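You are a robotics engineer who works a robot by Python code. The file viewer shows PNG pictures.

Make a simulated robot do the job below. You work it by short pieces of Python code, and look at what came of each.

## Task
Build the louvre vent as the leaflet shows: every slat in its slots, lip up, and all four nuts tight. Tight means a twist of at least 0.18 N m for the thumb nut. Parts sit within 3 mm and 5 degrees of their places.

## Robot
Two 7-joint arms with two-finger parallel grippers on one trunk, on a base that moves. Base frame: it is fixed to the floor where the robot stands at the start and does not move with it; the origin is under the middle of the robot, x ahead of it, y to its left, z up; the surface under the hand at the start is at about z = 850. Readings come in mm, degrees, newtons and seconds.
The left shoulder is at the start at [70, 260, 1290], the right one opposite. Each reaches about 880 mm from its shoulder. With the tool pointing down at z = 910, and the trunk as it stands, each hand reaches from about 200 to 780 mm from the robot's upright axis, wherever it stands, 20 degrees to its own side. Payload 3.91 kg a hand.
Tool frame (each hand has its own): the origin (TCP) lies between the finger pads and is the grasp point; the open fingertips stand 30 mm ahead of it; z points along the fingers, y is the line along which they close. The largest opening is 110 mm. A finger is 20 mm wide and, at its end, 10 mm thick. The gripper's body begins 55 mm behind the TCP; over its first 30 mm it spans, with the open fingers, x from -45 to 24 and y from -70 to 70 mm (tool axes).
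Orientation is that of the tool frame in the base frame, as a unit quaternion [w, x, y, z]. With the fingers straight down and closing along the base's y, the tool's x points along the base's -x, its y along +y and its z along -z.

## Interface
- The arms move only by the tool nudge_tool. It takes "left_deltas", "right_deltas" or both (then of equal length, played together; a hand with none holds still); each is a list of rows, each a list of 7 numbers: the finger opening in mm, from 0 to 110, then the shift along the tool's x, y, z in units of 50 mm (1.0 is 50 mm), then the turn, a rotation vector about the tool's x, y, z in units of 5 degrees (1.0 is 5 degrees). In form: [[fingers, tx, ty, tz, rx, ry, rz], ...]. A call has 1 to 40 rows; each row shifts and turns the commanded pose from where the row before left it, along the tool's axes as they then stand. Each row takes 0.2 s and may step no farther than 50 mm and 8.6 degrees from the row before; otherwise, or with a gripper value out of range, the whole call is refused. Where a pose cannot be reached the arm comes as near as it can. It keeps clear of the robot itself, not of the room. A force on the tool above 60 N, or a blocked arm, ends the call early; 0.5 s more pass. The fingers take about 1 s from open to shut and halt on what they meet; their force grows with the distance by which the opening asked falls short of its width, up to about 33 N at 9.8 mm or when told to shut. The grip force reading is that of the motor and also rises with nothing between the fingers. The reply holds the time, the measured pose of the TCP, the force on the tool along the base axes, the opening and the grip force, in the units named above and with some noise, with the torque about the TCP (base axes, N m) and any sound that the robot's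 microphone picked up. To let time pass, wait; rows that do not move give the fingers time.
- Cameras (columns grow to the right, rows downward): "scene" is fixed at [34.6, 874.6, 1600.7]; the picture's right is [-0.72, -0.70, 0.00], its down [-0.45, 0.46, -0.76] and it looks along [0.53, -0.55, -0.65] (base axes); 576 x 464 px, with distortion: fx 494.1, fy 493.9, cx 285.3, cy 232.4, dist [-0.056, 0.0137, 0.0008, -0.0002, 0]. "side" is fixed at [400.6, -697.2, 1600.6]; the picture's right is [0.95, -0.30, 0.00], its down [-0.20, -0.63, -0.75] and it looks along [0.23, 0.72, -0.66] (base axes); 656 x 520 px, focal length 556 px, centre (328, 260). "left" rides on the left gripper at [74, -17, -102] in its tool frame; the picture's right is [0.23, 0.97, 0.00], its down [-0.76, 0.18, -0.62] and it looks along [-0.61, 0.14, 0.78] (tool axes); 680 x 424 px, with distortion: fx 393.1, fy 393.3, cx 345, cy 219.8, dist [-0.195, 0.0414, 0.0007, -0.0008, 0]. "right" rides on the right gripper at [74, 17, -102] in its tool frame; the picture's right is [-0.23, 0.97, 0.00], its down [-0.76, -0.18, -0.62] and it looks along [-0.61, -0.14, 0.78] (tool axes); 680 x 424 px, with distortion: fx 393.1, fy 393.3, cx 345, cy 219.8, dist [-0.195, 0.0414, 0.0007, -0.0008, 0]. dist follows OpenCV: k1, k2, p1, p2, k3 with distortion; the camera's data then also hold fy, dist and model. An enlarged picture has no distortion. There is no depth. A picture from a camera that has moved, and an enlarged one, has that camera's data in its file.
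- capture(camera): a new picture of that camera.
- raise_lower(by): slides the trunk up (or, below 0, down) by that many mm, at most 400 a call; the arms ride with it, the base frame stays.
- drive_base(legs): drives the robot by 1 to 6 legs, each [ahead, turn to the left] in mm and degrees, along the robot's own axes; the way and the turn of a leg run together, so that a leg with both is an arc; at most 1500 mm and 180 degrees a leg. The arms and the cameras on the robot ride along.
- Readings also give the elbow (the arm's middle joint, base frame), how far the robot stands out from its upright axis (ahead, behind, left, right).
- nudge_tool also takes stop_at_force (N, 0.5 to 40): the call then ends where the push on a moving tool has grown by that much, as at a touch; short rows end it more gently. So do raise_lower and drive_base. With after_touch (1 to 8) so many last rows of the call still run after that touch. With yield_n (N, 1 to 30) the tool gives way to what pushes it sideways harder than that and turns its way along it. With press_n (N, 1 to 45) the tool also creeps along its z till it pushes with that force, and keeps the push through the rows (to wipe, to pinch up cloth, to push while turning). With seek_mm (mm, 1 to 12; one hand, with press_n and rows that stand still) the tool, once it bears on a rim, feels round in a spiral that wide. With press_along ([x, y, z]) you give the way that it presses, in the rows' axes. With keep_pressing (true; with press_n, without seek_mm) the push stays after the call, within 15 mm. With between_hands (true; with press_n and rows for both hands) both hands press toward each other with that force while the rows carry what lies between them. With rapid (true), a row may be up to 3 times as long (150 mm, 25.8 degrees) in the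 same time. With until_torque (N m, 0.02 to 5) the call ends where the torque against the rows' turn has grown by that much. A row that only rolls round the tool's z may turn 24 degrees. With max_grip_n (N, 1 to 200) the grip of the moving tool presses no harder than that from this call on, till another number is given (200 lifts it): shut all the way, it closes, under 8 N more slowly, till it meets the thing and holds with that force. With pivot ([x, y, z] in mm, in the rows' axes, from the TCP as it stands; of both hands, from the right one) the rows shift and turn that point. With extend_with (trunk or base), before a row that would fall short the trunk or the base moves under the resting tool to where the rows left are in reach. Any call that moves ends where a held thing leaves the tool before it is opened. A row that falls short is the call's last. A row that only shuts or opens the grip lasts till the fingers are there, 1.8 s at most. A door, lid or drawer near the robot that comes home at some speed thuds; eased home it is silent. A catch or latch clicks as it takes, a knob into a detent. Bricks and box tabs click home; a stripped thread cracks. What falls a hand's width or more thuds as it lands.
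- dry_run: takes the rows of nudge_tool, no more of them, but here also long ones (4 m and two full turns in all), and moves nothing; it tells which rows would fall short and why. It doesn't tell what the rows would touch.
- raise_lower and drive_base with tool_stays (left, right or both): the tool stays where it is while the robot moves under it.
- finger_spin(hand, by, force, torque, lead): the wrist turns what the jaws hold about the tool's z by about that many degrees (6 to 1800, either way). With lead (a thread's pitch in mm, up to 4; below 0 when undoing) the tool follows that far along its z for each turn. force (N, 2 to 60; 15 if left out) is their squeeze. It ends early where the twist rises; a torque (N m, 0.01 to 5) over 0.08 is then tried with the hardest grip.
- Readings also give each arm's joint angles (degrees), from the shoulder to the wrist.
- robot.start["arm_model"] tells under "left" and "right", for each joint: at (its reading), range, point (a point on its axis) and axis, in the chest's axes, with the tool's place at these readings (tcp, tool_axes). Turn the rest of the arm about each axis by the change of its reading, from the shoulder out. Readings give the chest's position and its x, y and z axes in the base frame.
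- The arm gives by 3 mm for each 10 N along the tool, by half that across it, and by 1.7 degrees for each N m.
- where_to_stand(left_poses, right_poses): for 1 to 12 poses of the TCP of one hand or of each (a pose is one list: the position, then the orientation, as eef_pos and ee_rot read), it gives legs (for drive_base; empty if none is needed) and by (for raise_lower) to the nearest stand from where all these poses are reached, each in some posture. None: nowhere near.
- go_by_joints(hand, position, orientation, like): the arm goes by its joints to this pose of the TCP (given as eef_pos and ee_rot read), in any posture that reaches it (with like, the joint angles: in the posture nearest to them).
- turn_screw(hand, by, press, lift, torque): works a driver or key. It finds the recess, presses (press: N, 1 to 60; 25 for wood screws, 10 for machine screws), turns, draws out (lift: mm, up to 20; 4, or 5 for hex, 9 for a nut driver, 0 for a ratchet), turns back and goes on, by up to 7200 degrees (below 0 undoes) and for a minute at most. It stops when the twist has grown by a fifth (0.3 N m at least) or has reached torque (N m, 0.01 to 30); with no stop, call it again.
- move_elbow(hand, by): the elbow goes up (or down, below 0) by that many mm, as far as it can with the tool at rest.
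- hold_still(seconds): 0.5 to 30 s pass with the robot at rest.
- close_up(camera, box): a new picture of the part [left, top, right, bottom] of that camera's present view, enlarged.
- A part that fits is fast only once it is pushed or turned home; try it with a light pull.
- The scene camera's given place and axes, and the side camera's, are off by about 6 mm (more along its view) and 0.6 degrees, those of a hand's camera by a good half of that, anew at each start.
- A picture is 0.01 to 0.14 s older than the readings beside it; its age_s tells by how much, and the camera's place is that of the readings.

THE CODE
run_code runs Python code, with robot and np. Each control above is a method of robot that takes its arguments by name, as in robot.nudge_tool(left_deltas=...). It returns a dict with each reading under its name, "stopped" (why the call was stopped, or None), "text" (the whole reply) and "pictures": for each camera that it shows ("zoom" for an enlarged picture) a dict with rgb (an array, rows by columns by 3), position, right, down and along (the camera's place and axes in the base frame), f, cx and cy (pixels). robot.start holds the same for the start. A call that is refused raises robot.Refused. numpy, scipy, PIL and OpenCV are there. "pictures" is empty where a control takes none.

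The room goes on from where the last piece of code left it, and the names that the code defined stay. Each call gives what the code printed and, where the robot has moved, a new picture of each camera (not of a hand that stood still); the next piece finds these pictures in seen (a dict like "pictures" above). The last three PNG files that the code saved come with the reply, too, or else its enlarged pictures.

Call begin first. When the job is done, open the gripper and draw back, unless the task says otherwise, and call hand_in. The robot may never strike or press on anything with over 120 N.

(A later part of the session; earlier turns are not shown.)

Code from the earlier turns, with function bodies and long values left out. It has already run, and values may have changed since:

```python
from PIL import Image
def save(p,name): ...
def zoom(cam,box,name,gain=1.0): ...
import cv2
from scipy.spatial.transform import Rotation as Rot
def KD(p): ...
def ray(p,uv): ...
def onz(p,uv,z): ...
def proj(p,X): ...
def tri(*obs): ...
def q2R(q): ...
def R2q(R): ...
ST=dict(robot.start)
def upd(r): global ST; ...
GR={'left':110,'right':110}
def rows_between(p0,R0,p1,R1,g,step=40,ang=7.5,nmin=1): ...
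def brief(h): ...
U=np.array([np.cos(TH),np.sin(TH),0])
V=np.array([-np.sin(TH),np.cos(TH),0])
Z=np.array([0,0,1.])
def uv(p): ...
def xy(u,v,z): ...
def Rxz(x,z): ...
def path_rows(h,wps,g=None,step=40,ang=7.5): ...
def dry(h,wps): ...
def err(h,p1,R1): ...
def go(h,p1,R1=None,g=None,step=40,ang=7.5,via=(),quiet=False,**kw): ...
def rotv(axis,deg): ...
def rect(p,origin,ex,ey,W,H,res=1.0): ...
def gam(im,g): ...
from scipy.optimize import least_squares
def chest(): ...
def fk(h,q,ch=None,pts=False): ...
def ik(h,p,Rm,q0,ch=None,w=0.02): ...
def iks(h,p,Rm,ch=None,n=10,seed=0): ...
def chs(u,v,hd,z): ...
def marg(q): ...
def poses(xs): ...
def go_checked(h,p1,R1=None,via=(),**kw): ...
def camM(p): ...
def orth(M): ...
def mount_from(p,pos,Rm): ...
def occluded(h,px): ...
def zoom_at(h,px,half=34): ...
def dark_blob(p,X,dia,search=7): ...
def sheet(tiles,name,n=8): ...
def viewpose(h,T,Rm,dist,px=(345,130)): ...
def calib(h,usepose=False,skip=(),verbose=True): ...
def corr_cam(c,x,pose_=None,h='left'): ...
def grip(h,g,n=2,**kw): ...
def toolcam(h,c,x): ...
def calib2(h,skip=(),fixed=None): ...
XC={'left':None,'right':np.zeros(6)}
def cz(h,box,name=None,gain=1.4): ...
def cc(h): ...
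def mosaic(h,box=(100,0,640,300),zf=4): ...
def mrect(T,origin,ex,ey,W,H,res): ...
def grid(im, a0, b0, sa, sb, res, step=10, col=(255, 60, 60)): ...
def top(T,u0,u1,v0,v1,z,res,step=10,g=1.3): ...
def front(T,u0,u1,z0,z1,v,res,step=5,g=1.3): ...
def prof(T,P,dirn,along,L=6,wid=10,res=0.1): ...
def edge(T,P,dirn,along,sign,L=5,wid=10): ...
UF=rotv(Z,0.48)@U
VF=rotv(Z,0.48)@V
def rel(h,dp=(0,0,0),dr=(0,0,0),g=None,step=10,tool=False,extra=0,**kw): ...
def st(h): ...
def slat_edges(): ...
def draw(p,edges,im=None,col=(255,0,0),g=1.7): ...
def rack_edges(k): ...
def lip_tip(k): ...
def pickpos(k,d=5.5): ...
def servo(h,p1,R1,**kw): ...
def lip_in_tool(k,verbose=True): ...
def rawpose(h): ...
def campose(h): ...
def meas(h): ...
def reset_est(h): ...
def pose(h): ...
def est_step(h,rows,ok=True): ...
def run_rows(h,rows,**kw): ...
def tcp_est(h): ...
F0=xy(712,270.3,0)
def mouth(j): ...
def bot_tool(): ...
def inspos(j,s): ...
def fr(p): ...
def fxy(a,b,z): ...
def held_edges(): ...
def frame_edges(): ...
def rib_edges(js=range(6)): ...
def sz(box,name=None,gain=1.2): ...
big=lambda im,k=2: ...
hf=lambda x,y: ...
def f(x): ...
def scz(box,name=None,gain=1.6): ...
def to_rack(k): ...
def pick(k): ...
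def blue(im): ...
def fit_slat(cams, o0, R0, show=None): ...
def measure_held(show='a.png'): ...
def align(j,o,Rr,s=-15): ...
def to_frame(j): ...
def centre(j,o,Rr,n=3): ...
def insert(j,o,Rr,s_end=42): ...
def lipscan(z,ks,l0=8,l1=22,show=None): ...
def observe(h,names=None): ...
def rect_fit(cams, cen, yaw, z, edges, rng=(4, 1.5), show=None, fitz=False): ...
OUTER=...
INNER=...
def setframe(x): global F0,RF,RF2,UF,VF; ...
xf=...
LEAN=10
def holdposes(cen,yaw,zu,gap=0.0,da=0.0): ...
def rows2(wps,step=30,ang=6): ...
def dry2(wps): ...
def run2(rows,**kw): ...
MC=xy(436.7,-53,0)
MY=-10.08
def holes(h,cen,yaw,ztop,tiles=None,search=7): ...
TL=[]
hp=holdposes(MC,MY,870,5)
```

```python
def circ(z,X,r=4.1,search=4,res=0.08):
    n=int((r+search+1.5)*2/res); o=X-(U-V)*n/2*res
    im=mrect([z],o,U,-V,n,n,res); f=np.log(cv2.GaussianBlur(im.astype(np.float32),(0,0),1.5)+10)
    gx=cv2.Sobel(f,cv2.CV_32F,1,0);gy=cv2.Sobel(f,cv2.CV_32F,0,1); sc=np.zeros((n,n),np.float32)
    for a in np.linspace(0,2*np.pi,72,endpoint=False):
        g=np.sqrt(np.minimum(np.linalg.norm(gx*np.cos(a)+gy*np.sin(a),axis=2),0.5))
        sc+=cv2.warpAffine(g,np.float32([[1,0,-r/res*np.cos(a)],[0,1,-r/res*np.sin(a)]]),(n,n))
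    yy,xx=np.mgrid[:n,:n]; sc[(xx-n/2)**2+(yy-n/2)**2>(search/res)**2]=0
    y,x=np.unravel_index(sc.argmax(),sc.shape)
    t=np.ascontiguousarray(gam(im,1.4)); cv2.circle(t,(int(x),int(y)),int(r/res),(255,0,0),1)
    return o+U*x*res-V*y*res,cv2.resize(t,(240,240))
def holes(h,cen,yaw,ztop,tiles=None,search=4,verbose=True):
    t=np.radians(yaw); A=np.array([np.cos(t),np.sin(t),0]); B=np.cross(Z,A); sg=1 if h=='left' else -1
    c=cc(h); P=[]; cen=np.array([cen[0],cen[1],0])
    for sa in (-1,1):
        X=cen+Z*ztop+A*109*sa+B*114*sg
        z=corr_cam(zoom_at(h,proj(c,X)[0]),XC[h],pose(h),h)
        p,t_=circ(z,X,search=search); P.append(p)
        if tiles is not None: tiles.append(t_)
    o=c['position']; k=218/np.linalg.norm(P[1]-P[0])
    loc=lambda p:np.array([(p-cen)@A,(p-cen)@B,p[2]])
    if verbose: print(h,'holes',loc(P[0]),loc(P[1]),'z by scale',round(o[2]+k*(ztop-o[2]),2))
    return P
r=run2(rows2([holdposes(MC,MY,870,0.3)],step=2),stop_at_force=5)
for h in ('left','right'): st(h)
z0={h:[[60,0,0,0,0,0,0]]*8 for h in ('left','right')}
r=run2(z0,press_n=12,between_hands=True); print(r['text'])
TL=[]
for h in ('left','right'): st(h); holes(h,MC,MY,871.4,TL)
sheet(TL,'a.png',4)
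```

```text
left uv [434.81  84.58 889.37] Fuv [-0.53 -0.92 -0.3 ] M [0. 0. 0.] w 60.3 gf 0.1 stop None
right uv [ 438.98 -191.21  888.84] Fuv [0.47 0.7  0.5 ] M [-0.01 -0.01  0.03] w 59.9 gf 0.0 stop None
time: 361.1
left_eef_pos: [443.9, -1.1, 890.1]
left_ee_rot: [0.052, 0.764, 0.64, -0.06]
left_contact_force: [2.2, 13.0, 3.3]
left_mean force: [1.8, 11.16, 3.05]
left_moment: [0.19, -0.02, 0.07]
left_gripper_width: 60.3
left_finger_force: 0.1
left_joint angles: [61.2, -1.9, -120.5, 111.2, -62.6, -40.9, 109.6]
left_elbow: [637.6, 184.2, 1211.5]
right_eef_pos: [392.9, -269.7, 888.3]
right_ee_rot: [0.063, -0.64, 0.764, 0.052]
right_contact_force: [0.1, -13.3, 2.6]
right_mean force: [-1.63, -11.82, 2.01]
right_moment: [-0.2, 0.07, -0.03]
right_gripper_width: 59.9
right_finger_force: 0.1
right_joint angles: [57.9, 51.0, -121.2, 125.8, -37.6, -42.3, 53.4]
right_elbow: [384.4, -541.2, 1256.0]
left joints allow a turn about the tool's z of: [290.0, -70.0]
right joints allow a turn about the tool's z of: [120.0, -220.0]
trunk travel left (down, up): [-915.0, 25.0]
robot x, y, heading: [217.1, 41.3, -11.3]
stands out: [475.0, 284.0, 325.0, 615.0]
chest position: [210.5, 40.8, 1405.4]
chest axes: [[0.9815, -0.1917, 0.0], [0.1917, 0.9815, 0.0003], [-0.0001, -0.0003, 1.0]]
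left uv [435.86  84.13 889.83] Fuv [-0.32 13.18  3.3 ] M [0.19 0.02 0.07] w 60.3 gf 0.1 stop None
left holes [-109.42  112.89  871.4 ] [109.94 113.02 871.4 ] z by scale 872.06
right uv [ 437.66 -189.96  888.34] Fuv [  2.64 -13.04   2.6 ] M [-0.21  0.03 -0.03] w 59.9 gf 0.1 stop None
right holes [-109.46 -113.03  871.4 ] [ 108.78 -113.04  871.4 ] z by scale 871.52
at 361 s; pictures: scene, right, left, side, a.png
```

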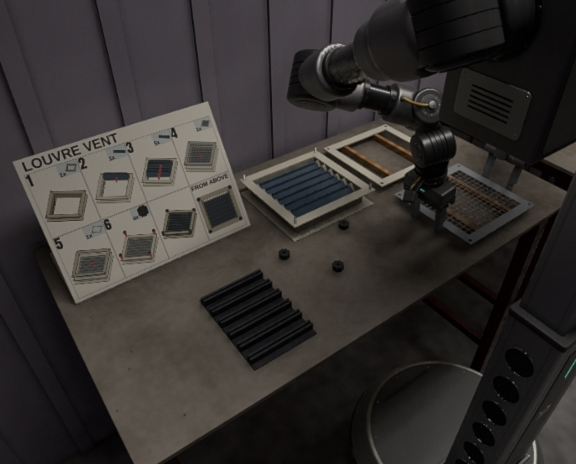

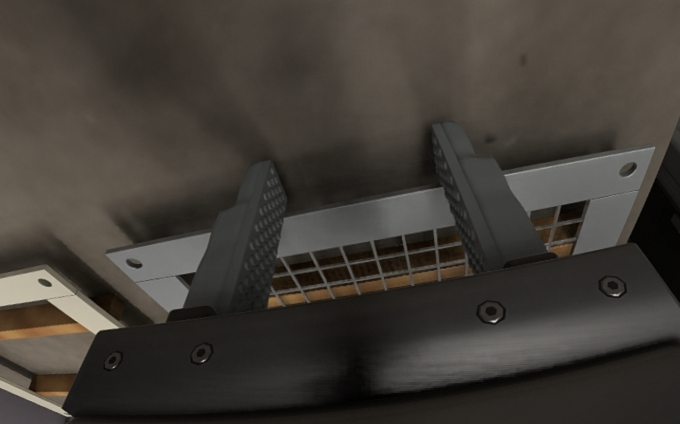

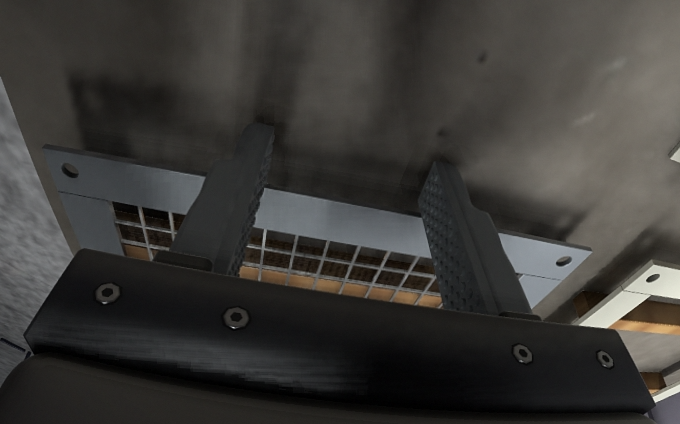

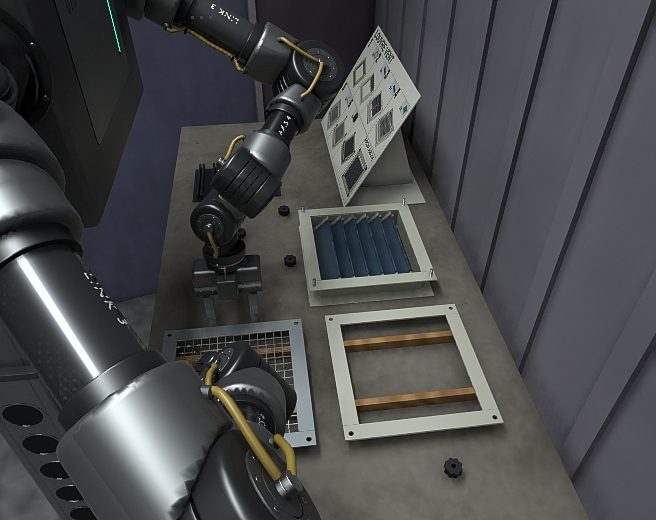

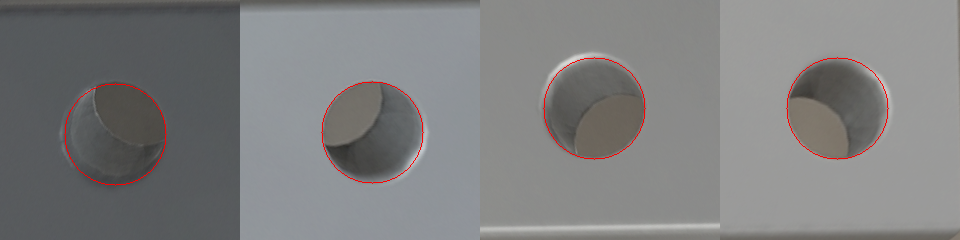

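```python
def carry(dp,dyaw=0.0,step=8,N=12,extra=0,cen=None,droll=0.0,dpitch=0.0,**kw):
    cur={h:pose(h) for h in ('left','right')}
    mid=(cur['left'][0]+cur['right'][0])/2-Z*19
    dR=rotv(Z,dyaw)@rotv(UF,droll)@rotv(VF,dpitch)
    w={h:(mid+dR@(cur[h][0]-mid)+np.array(dp,float),dR@cur[h][1]) for h in cur}
    rows=rows2([w],step=step,ang=2)
    for h in rows: rows[h]+=[[GR[h],0,0,0,0,0,0]]*extra
    if N: kw.update(press_n=N,between_hands=True)
    r=run2(rows,**kw)
    return r
def st2():
    for h in ('left','right'): st(h)
ref={h:robot.capture(camera=h)['pictures'][h]['rgb'] for h in ('left','right')}
def slipview(name='a.png'):
    ims=[]
    for h in ('left','right'):
        b=robot.capture(camera=h)['pictures'][h]['rgb']; ims.append(gam(np.dstack([ref[h][...,1],b[...,1],b[...,1]]),1.5)[100:320])
    Image.fromarray(big(np.vstack(ims),1.5)).save(name)
carry(Z*8,step=2,extra=2); upd(robot.hold_still(seconds=1.5)); st2(); slipview()
```

```text
left uv [435.73  83.63 896.53] Fuv [-0.37 11.85 -0.8 ] M [0.24 0.03 0.01] w 60.3 gf 0.0 stop None
right uv [ 439.16 -190.46  894.84] Fuv [  0.5  -13.04  -0.5 ] M [-0.25 -0.03 -0.07] w 59.9 gf 0.1 stop None
at 364 s; pictures: scene, right, left, side, a.png
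```

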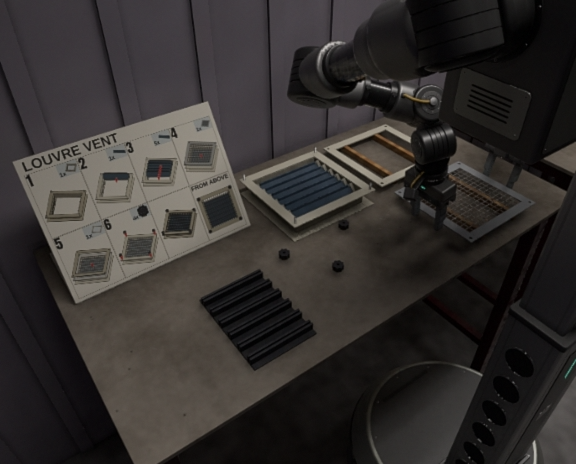

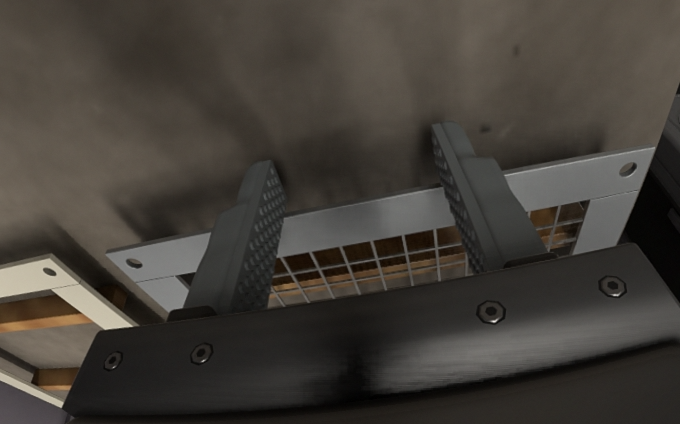

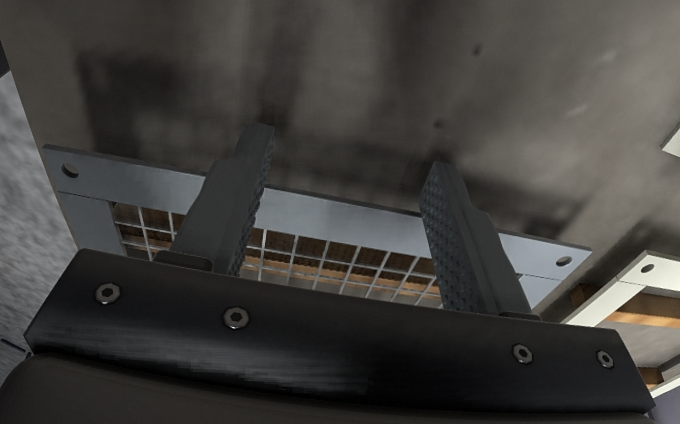

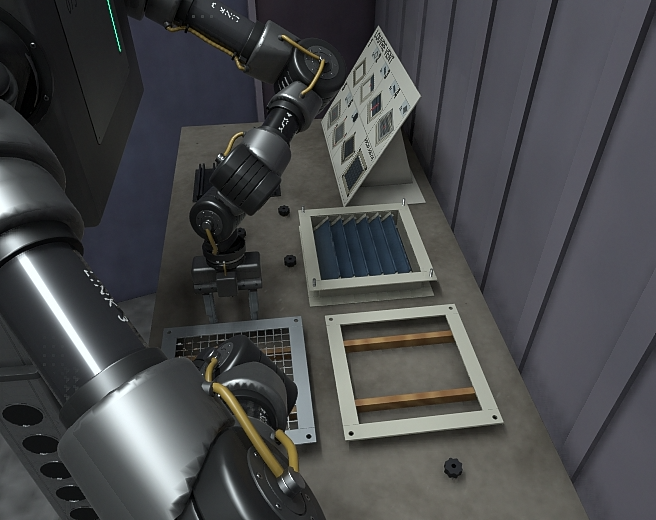

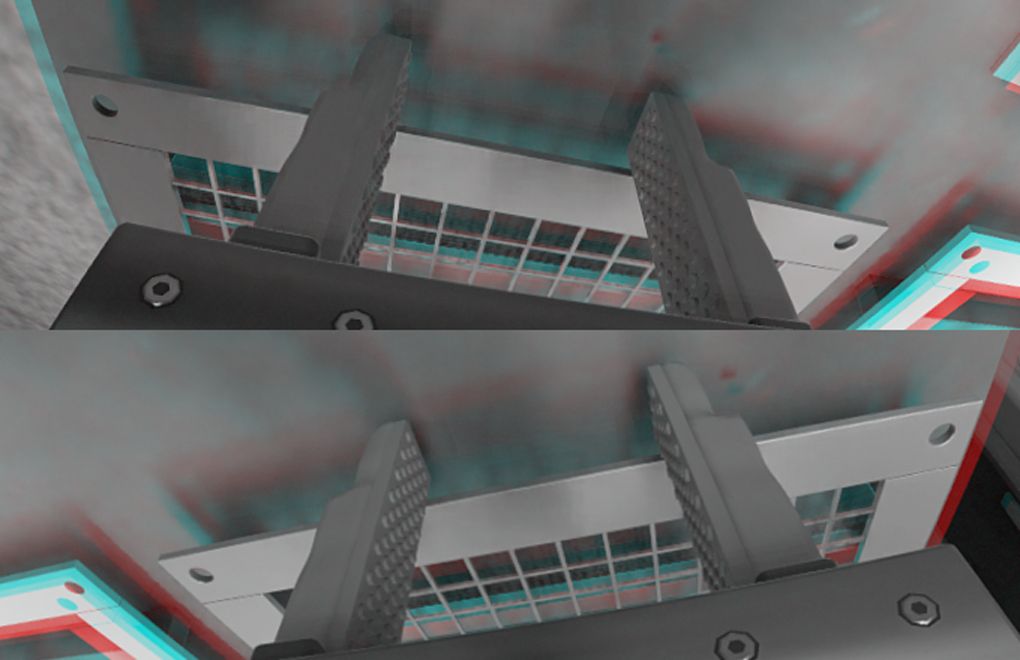

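```python
carry(Z*62,step=8); st2()
d=F0-MC; d[2]=0
carry(d*0.5,step=10); st2(); slipview()
print(ST['left_joint angles'],ST['right_joint angles'])
```

```text
left uv [435.81  85.61 959.38] Fuv [-0.89  9.81 -0.9 ] M [ 0.21  0.04 -0.06] w 60.3 gf 0.1 stop None
right uv [ 438.95 -190.1   957.26] Fuv [ 0.52 -9.48 -1.2 ] M [-0.18 -0.05 -0.06] w 59.9 gf 0.0 stop None
left uv [562.8  232.39 956.54] Fuv [ 0.91  7.92 -2.3 ] M [ 0.13 -0.04 -0.03] w 60.4 gf 0.6 stop None
right uv [566.11 -41.39 958.34] Fuv [ 0.66 -8.12 -0.3 ] M [-0.18  0.03  0.03] w 59.9 gf 0.0 stop None
[73.2, 28.7, -111.4, 119.2, -60.2, -26.8, 84.9] [75.1, 23.3, -113.1, 117.2, -59.4, -24.9, 86.7]
at 371 s; pictures: scene, right, left, side, a.png
```

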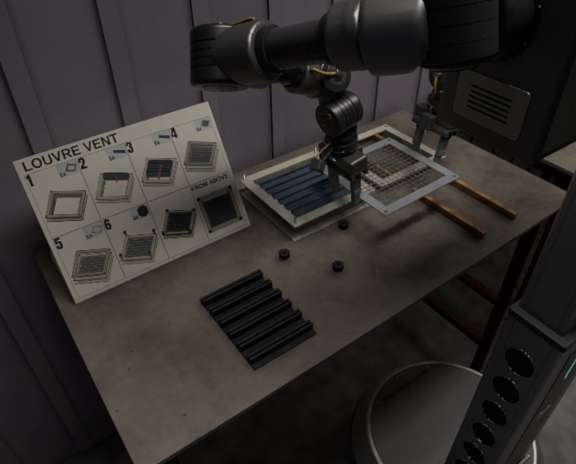

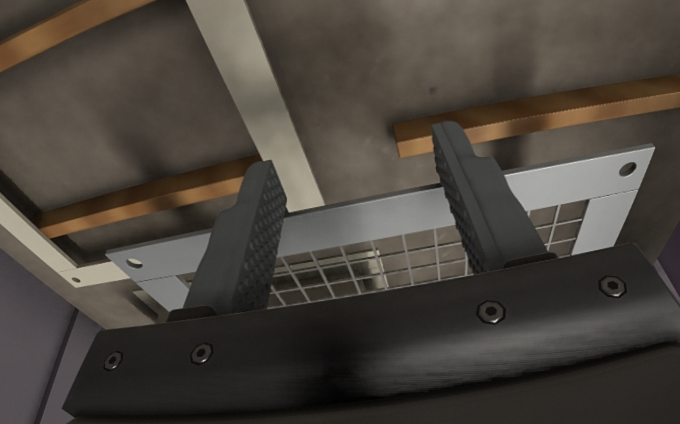

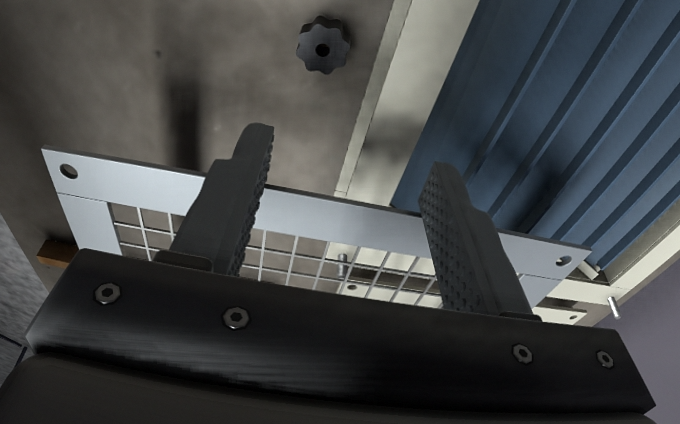

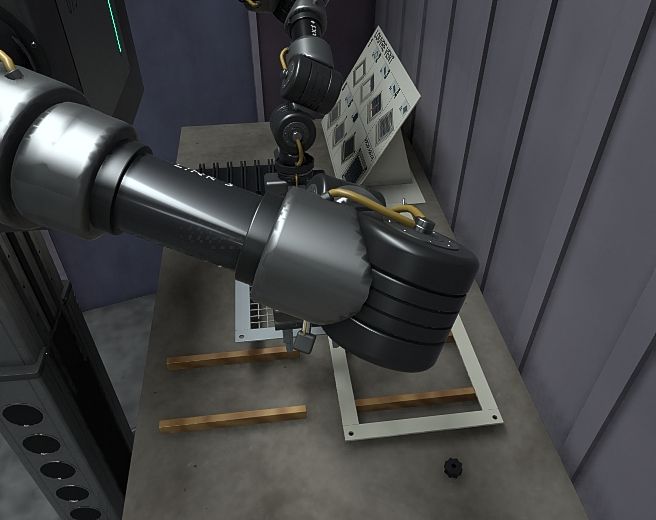

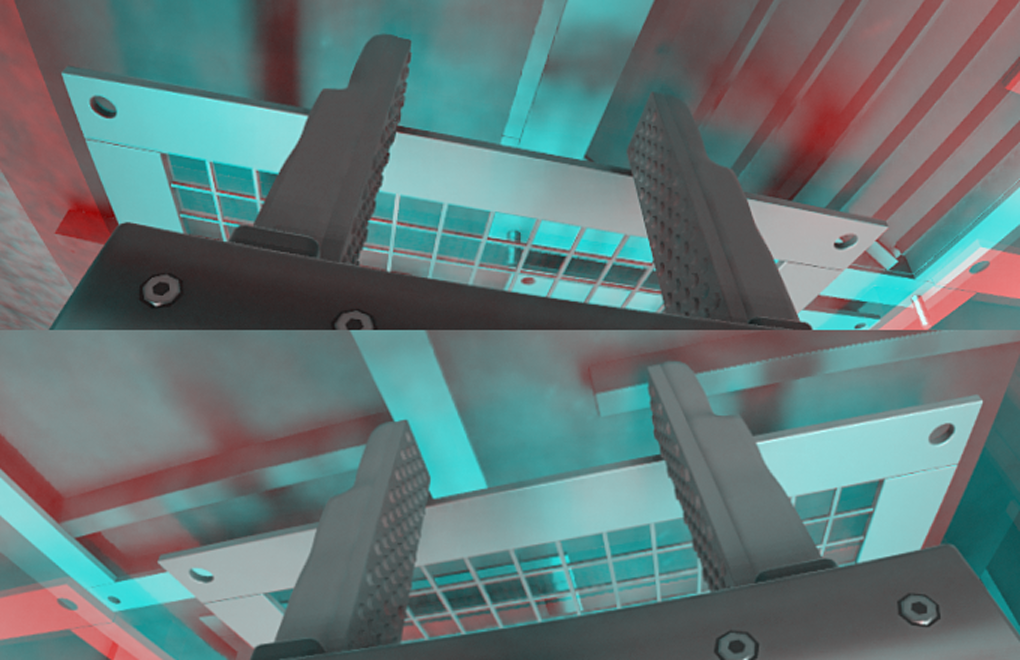

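```python
def repress(N=14,n=5):
    return run2({h:[[GR[h],0,0,0,0,0,0]]*n for h in ('left','right')},press_n=N,between_hands=True)
def platemid():
    C={h:pose(h)[0]+pose(h)[1]@np.array([-10,0,21.]) for h in ('left','right')}
    return (C['left']+C['right'])/2,C
repress(); st2()
m,C_=platemid(); d=F0+Z*938-m; print(uv(d))
carry(d,step=10,N=14,extra=4); st2(); slipview()
m,C_=platemid(); print(fr(m),fr(C_['left']),fr(C_['right']))
```

```text
left uv [563.82 232.15 955.83] Fuv [ 0.49 15.27 -1.6 ] M [ 0.29 -0.07  0.01] w 60.4 gf 0.5 stop None
right uv [565.84 -40.93 958.51] Fuv [  0.53 -14.26   0.1 ] M [-0.29  0.04  0.02] w 59.9 gf 0.1 stop None
[125.67 149.1    0.  ]
left uv [687.95 383.3  952.8 ] Fuv [ 0.13 13.47 -1.3 ] M [ 0.28 -0.08  0.06] w 60.4 gf 0.3 stop None
right uv [692.78 109.24 958.78] Fuv [ -1.02 -14.15  -0.3 ] M [-0.24  0.07  0.17] w 59.9 gf 0.1 stop None
[ -0.12   1.51 936.61] [ -0.3  125.4  933.63] [   0.07 -122.38  939.59]
at 377 s; pictures: scene, right, left, side, a.png
```

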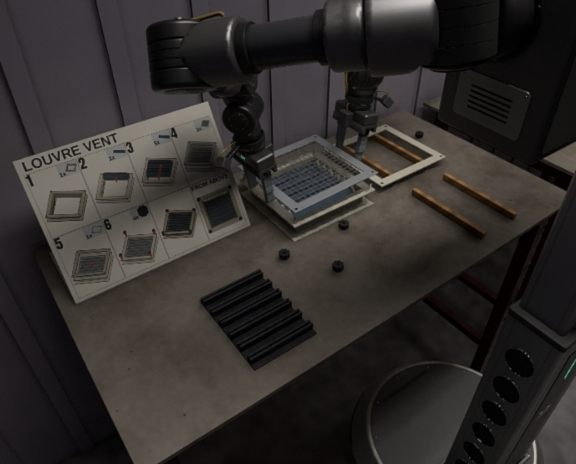

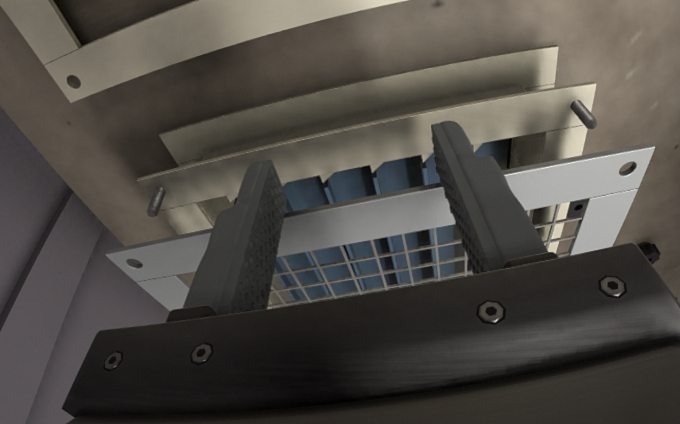

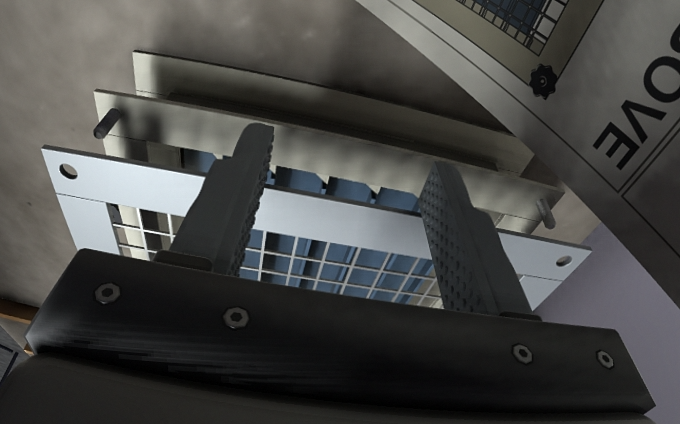

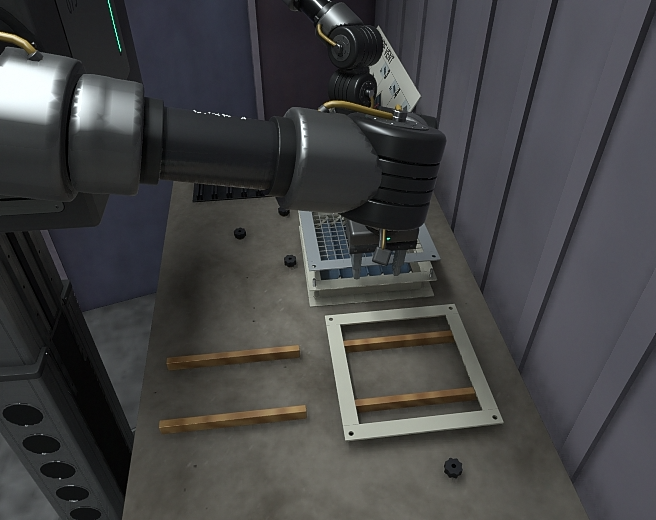

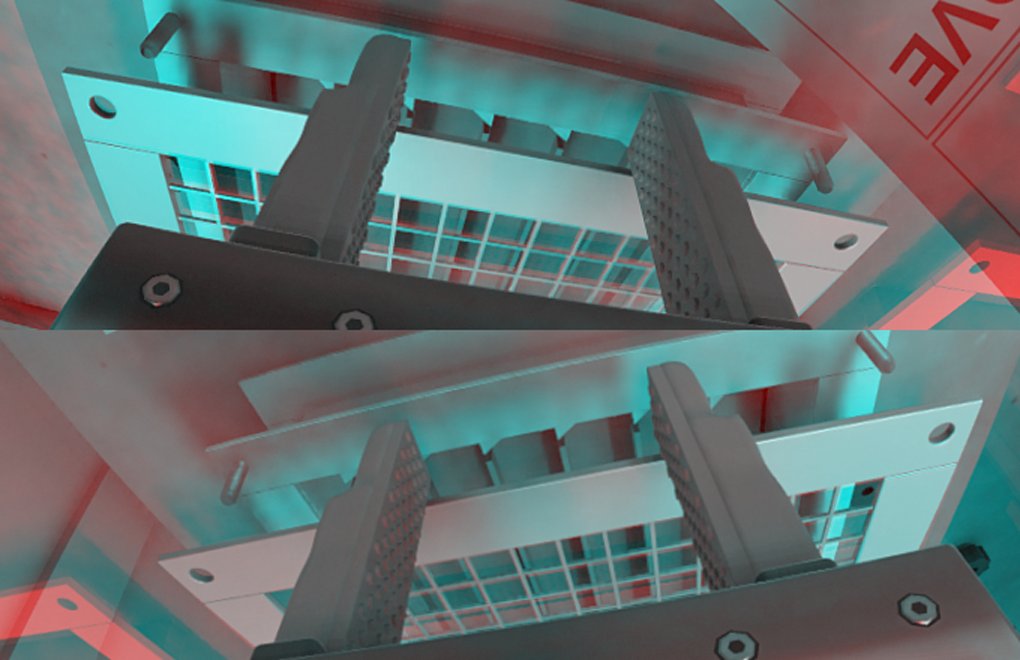

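```python
def patch(z,cen,half=14,res=0.1,g=1.4):
    n=int(2*half/res); im=mrect([z],cen-UF*half+VF*half,UF,-VF,n,n,res); return np.ascontiguousarray(gam(im,g))
def corner_meas(h,zf,tiles):
    sg=1 if h=='left' else -1; c=cc(h); out=[]
    for sa in (-1,1):
        X=fxy(119*sa,124*sg,zf); z=corr_cam(zoom_at(h,proj(c,fxy(114*sa,119*sg,zf))[0]),XC[h],pose(h),h)
        def e(P,dirn,along,wid):
            r=prof([z],P,dirn,along,L=3.5,wid=wid,res=0.05)
            if r is None: return np.nan
            s,g=r; d=np.gradient(cv2.GaussianBlur(np.log(g+5)[None],(0,0),3)[0]); return s[d.argmin()]
        da=e(X-VF*sg*4.5,UF*sa,VF,4); db=e(X-UF*sa*4.5,VF*sg,UF,4)
        P=X+UF*sa*da+VF*sg*db; out.append(P)
        t=patch(z,fxy(114*sa,119*sg,zf),12,0.1); q=((fr(P)[0]-114*sa+12)/0.1,(119*sg+12-fr(P)[1])/0.1)
        if np.isfinite(q).all(): cv2.drawMarker(t,(int(q[0]),int(q[1])),(255,0,0),cv2.MARKER_CROSS,30,1)
        tiles.append(t)
    return out,c['position']
def plate_state(thick,zf=894.2,name='a.png'):
    upd(robot.hold_still(seconds=0.5)); m,C_=platemid(); T1=[];T2=[]; H={}
    for h in ('left','right'):
        sg=1 if h=='left' else -1
        K,o=corner_meas(h,zf,T1)
        k=238/np.linalg.norm(K[1]-K[0]); Ks=[o+k*(p-o) for p in K]
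        zt=C_[h][2]+thick; cen=C_[h]-VF*sg*124
        P=holes(h,cen,xf[2],zt,T2,verbose=False); k2=218/np.linalg.norm(P[1]-P[0]); Ps=[o+k2*(p-o) for p in P]
        off=(Ks[0]+Ks[1])/2-fxy(0,124*sg,zf); dK=fr(Ks[1])[1]-fr(Ks[0])[1]
        Hh=[fr(p-off)-np.array([109*sa,114*sg+dK*sa*109/238,0]) for p,sa in zip(Ps,(-1,1))]
        off2=(K[0]+K[1])/2-fxy(0,124*sg,zf)
        H2=[fr(p-off2)-np.array([109*sa,114*sg,0]) for p,sa in zip(P,(-1,1))]
        print(h,'cam offset',uv(off),'skew',round(dK,2),'| hole errs (scaled)',Hh[0],Hh[1],'| (plain)',H2[0],H2[1]); H[h]=Hh
    sheet(T1+T2,name,4)
    return H
H=plate_state(1.5)
```

```text
left cam offset [-0.53  1.09 -1.3 ] skew 0.71 | hole errs (scaled) [ -1.31  -0.47 936.73] [ -1.33   1.27 936.73] | (plain) [ -1.38  -2.01 935.13] [ -0.78   0.38 935.13]
right cam offset [ 0.67  1.15 -1.79] skew -1.72 | hole errs (scaled) [ -0.27  -0.09 943.42] [ -0.27   2.18 943.42] | (plain) [ -0.61   2.47 941.09] [  0.52   3.17 941.09]
at 377 s; pictures: scene, side, a.png
```

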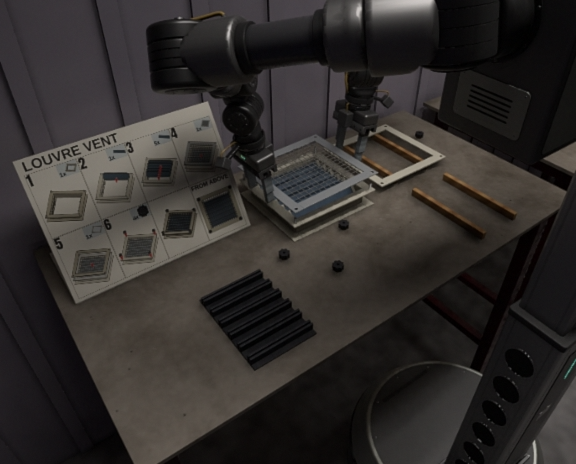

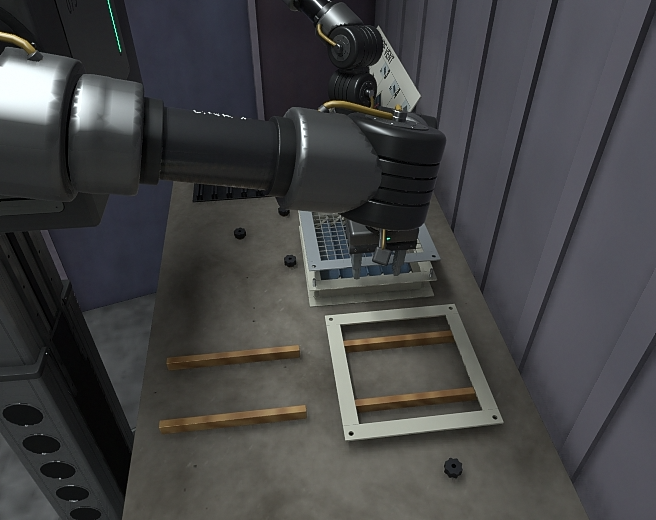

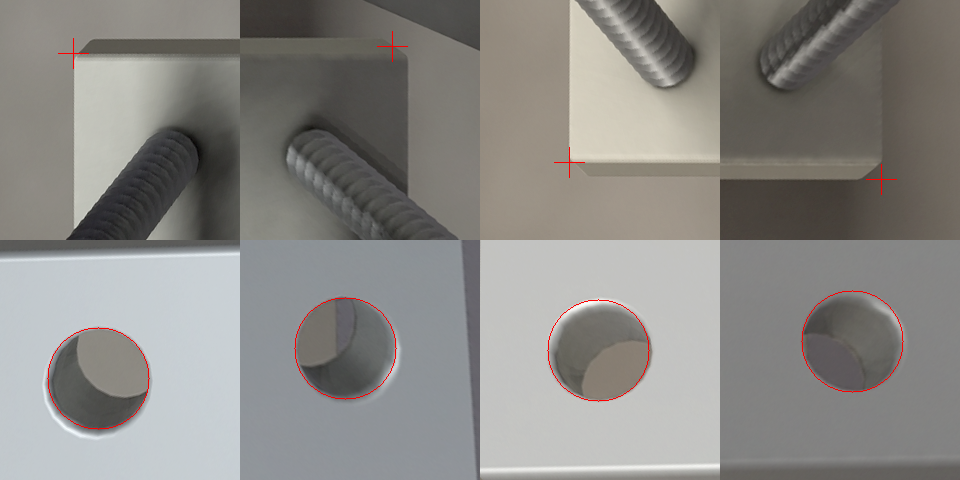

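```python
def corner_meas(h,zf,tiles,ft=2.0):
    sg=1 if h=='left' else -1; c=cc(h); out=[]; res=0.05
    for sa in (-1,1):
        X=fxy(119*sa,124*sg,zf); z=corr_cam(zoom_at(h,proj(c,fxy(116*sa,121*sg,zf))[0]),XC[h],pose(h),h)
        def grad(P,dirn,along,wid,L=5):
            im=mrect([z],P-dirn*L-along*wid/2,dirn,along*4,int(2*L/res),int(wid/res/4),res).astype(np.float32).mean(0)
            g=np.log(cv2.GaussianBlur(im[None],(0,0),3)[0]+5); return np.arange(len(g))*res-L,np.linalg.norm(np.gradient(g,axis=0),axis=1)
        s,g=grad(X-UF*sa*5.5,VF*sg,UF,4); v=c['position']-X; dl=int(ft*abs(v@VF)/v[2]/res)
        sc=np.sqrt(g[:-dl]*g[dl:]); sc[np.abs(s[:-dl])>3.5]=0; db=s[sc.argmax()]
        s,g=grad(X+VF*sg*(db-3),UF*sa,VF,4); g[np.abs(s)>3.5]=0; da=s[g.argmax()]
        P=X+UF*sa*da+VF*sg*db; out.append((z,P))
        t=patch(z,fxy(114*sa,119*sg,zf),12,0.1); q=((fr(P)[0]-114*sa+12)/0.1,(119*sg+12-fr(P)[1])/0.1)
        cv2.drawMarker(t,(int(q[0]),int(q[1])),(255,0,0),cv2.MARKER_CROSS,30,1); tiles.append(t)
    return out
def plate_state(thick,zf=894.2,name='a.png',ft=2.0):
    upd(robot.hold_still(seconds=0.5)); m,C_=platemid(); T1=[];T2=[]; D={}
    for h in ('left','right'):
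        sg=1 if h=='left' else -1
        K=corner_meas(h,zf,T1,ft); o=K[0][0]['position']
        zt=C_[h][2]+thick; P=holes(h,C_[h]-VF*sg*124,xf[2],zt,T2,verbose=False)
        D[h]=(o,[p for z,p in K],P,zt)
    def model(x,sa,sg):
        Rr=rotv(Z,x[5])@rotv(UF,x[3])@rotv(VF,x[4]); return fxy(x[0],x[1],x[2])+Rr@(UF*109*sa+VF*114*sg)
    def f(x):
        r=[]
        for i,h in enumerate(('left','right')):
            sg=1 if h=='left' else -1; o,K,P,zt=D[h]; dx=x[6+6*i:12+6*i]; Rc=Rot.from_rotvec(np.radians(dx[3:])).as_matrix()
            for j,sa in enumerate((-1,1)):
                for obs,X in ((K[j],fxy(119*sa,124*sg,zf)),(P[j],model(x,sa,sg))):
                    d=Rc@(obs-o); oo=o+dx[:3]; q=oo+d*(X[2]-oo[2])/d[2]; r+=list((q-X)[:2]/0.2)
            r+=list(dx[:3]/1.0)+list(dx[3:]/0.2)
            r.append(((model(x,-1,sg)+model(x,1,sg))[2]/2-zt-dx[2])/0.4)
        return np.r_[r,x[4]/0.4]
    s=least_squares(f,np.r_[0,0,m[2]+thick,np.zeros(15)]); x=s.x
    print('plate a,b,ztop,roll,pitch,yaw',x[:6],'chi',round(float(np.sqrt((s.fun**2).sum()/(len(s.fun)-18))),2),'cam',x[6:12],x[12:])
    print(' hole errs',[np.round(fr(model(x,sa,sg))-[109*sa,114*sg,0],2).tolist() for sg in (1,-1) for sa in (-1,1)])
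    sheet(T1+T2,name,4)
    return x[:6]
def carry2(dl,dr,dyaw=0.0,step=4,N=14,extra=2,**kw):
    cur={h:pose(h) for h in ('left','right')}; mid=(cur['left'][0]+cur['right'][0])/2; dR=rotv(Z,dyaw)
    w={h:(mid+dR@(cur[h][0]-mid)+d,dR@cur[h][1]) for h,d in (('left',dl),('right',dr))}
    rows=rows2([w],step=step,ang=2)
    for h in rows: rows[h]+=[[GR[h],0,0,0,0,0,0]]*extra
    return run2(rows,press_n=N,between_hands=True,**kw)
def place_to(x,ztop,**kw):
    d=-x[0]*UF-x[1]*VF+Z*(ztop-x[2]); dz=np.radians(x[3])*137
    return carry2(d-Z*dz,d+Z*dz,-x[5],**kw)
x=plate_state(1.5)
hp=holdposes(F0,xf[2],938)
for h in hp: print(h,err(h,*hp[h]))
```

```text
plate a,b,ztop,roll,pitch,yaw [ -0.76   0.43 939.64  -1.88   0.17   0.43] chi 0.91 cam [-0.16 -1.17  0.37 -0.03  0.02 -0.04] [-0.65 -1.31  1.9  -0.1   0.04  0.08]
 hole errs [[-1.61, -0.43, 936.23], [-1.61, 1.16, 935.58], [0.09, -0.3, 943.69], [0.08, 1.29, 943.04]]
left (array([ 0.26, -1.14,  4.15]), array([-0.93,  0.32, -0.49]))
right (array([-0.5 , -1.91, -1.83]), array([ 1.02, -0.28, -0.24]))
at 378 s; pictures: scene, side, a.png
```

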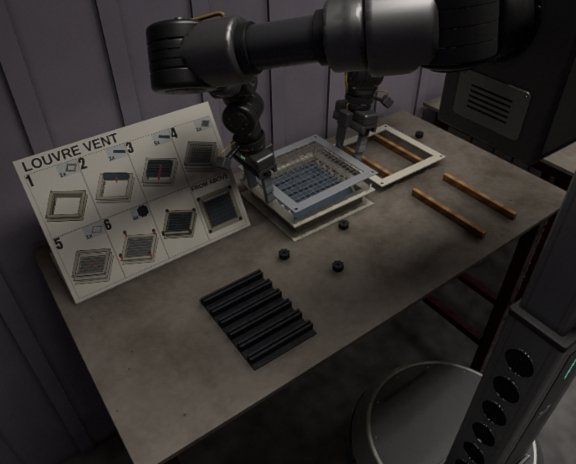

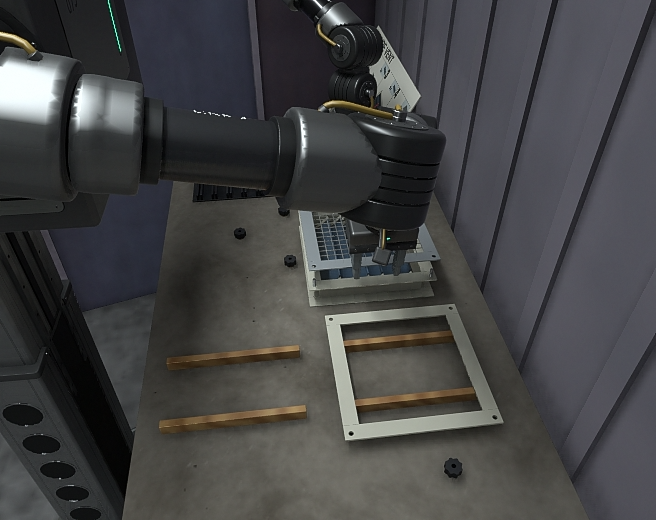

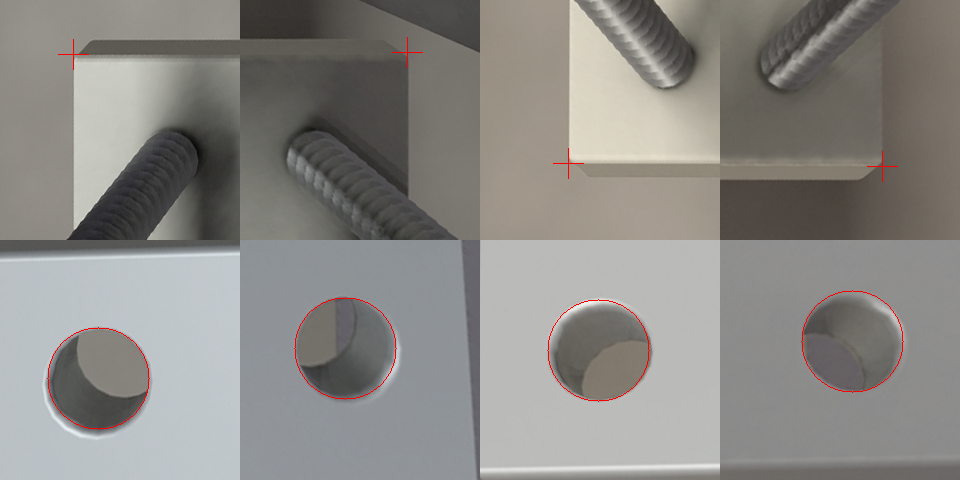

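```python
place_to(x,923); st2(); x=plate_state(1.5)
```

```text
left uv [689.84 382.36 941.1 ] Fuv [ 0.66 13.37 -1.4 ] M [ 0.3  -0.13  0.08] w 60.4 gf 0.4 stop None
right uv [692.98 107.42 939.12] Fuv [ -1.05 -13.45  -0.8 ] M [-0.24  0.09  0.2 ] w 59.9 gf 0.0 stop None
plate a,b,ztop,roll,pitch,yaw [  0.71  -0.57 923.13   0.     0.27   0.15] chi 0.72 cam [ 0.23 -1.03 -0.39 -0.03  0.02  0.02] [-0.2  -0.46  1.17 -0.19 -0.01  0.04]
 hole errs [[0.4, -0.87, 923.65], [0.4, -0.28, 922.62], [1.01, -0.87, 923.65], [1.01, -0.28, 922.61]]
at 380 s; pictures: scene, right, left, side, a.png
```

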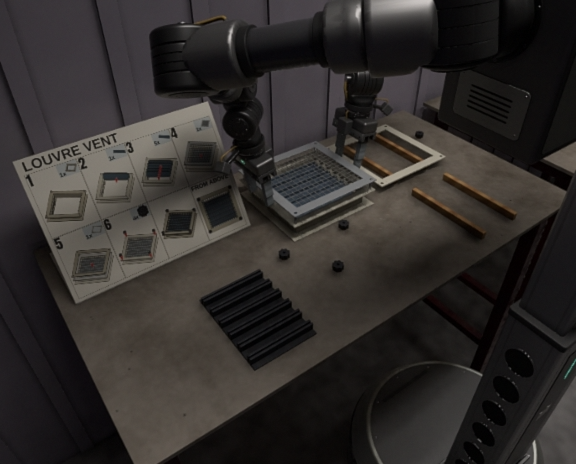

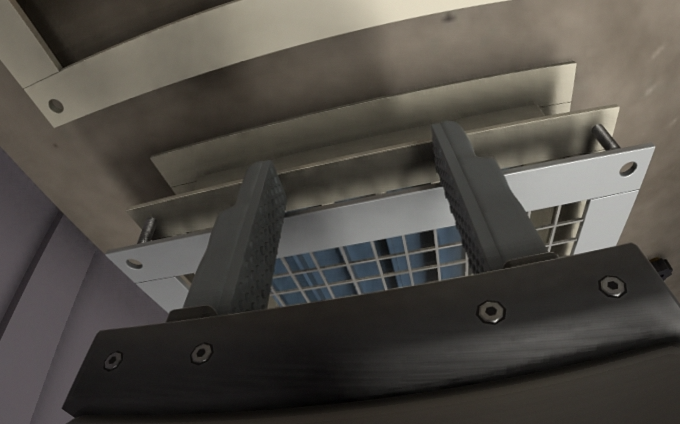

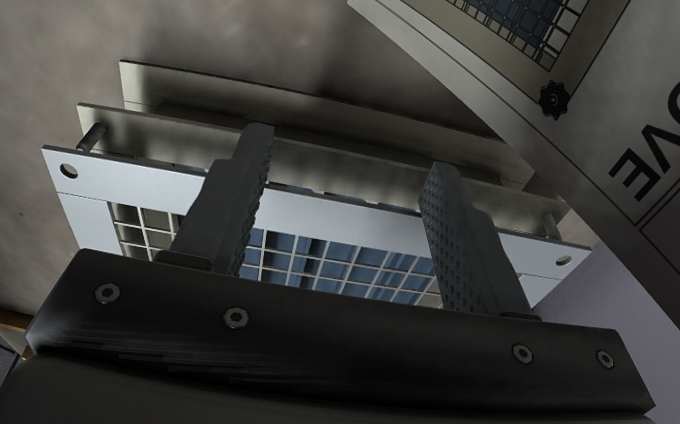

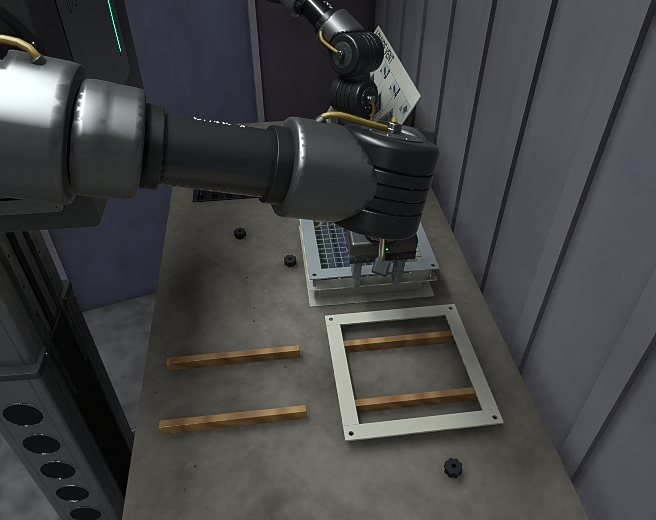

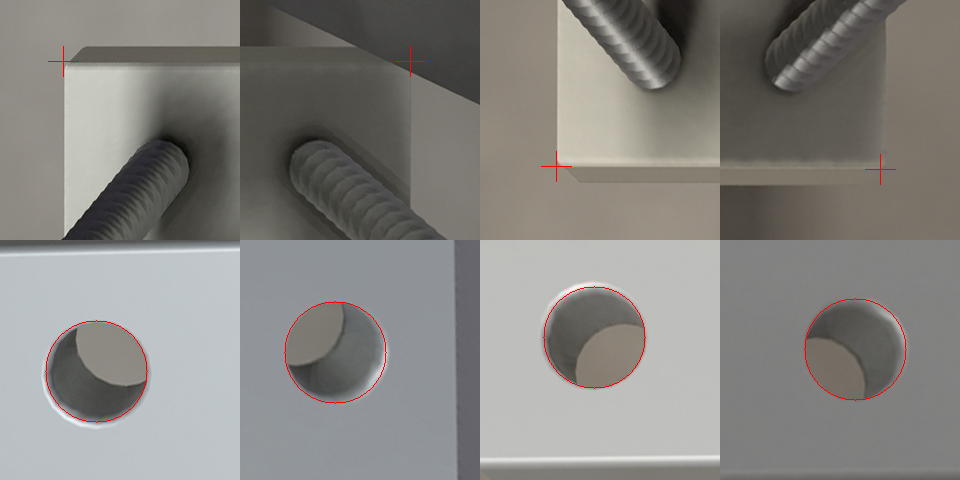

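```python
place_to(x,919.5,step=2); st2(); x=plate_state(1.5)
```

```text
left uv [688.31 382.84 937.88] Fuv [ 0.84 14.53 -1.  ] M [ 0.31 -0.17  0.03] w 60.4 gf 0.7 stop None
right uv [692.05 107.91 935.35] Fuv [ -0.69 -14.8   -0.9 ] M [-0.24  0.11  0.14] w 59.9 gf 0.1 stop None
plate a,b,ztop,roll,pitch,yaw [  0.34   0.51 919.53   0.42   0.27  -0.07] chi 0.93 cam [ 0.83 -0.64  0.15  0.   -0.15  0.22] [ 0.11 -0.16  0.68 -0.19  0.07  0.07]
 hole errs [[0.47, 0.63, 920.89], [0.47, 0.38, 919.85], [0.2, 0.63, 919.21], [0.2, 0.39, 918.18]]
at 382 s; pictures: scene, right, left, side, a.png
```

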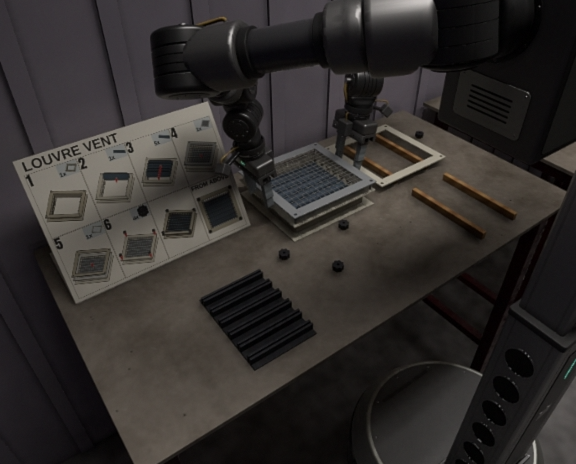

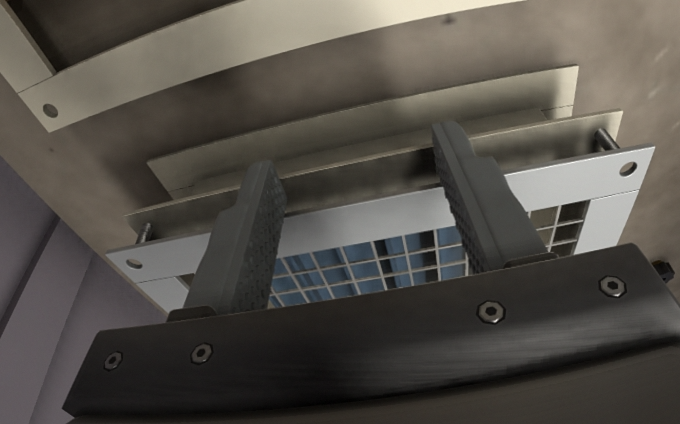

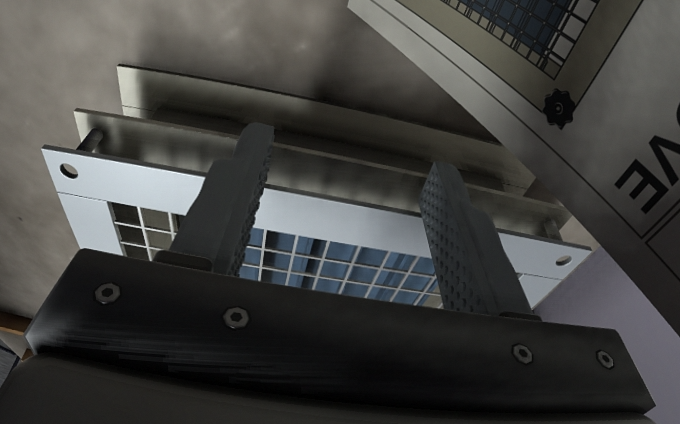

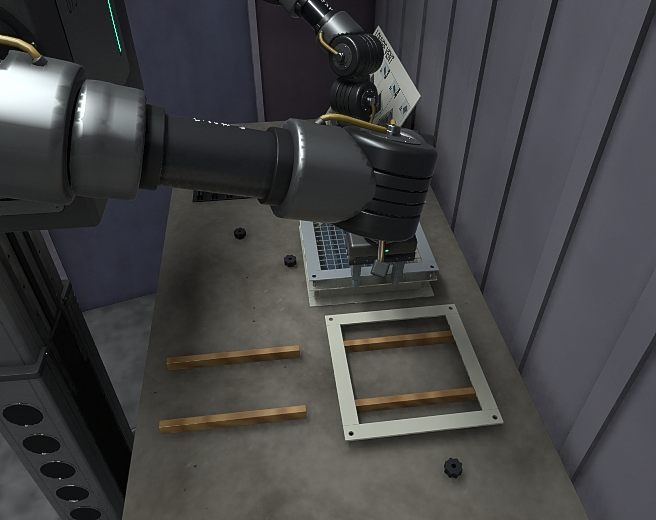

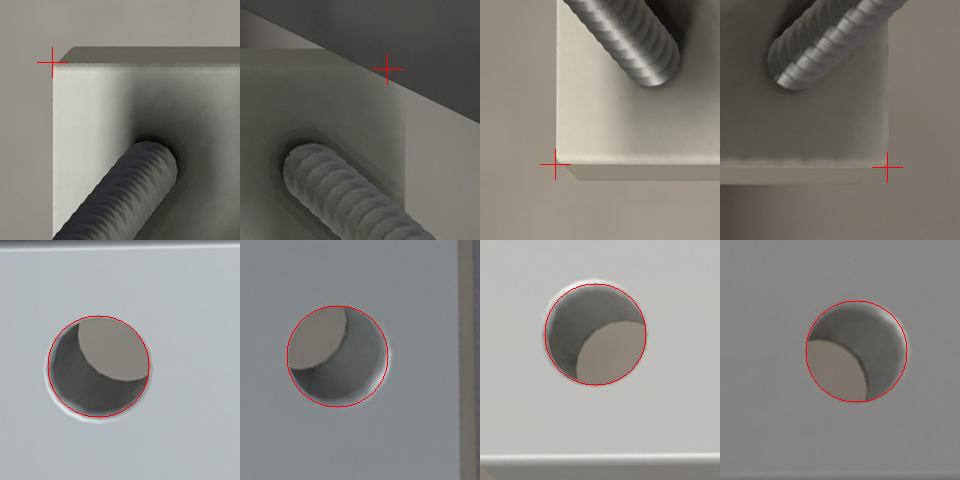

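```python
def holeview(name='a.png',ztop=912):
    T=[]
    for h in ('left','right'):
        sg=1 if h=='left' else -1; c=cc(h)
        for sa in (-1,1):
            z=zoom_at(h,proj(c,fxy(109*sa,114*sg,ztop))[0]); T.append(gam(z['rgb'],1.4))
    Image.fromarray(np.vstack([np.hstack(T[:2]),np.hstack(T[2:])])).resize((1020,636)).save(name)
try: r=carry2(-Z*7,-Z*7,step=1,stop_at_force=4)
except robot.Refused as ex: print(ex)
st2(); holeview()
```

```text
left uv [690.12 381.45 930.08] Fuv [ 0.76 13.9  -1.  ] M [ 0.31 -0.07 -0.06] w 60.4 gf 0.2 stop None
right uv [691.97 108.6  928.02] Fuv [  0.26 -13.4   -1.3 ] M [-0.27  0.08  0.18] w 59.9 gf 0.1 stop None
at 384 s; pictures: scene, right, left, side, a.png
```

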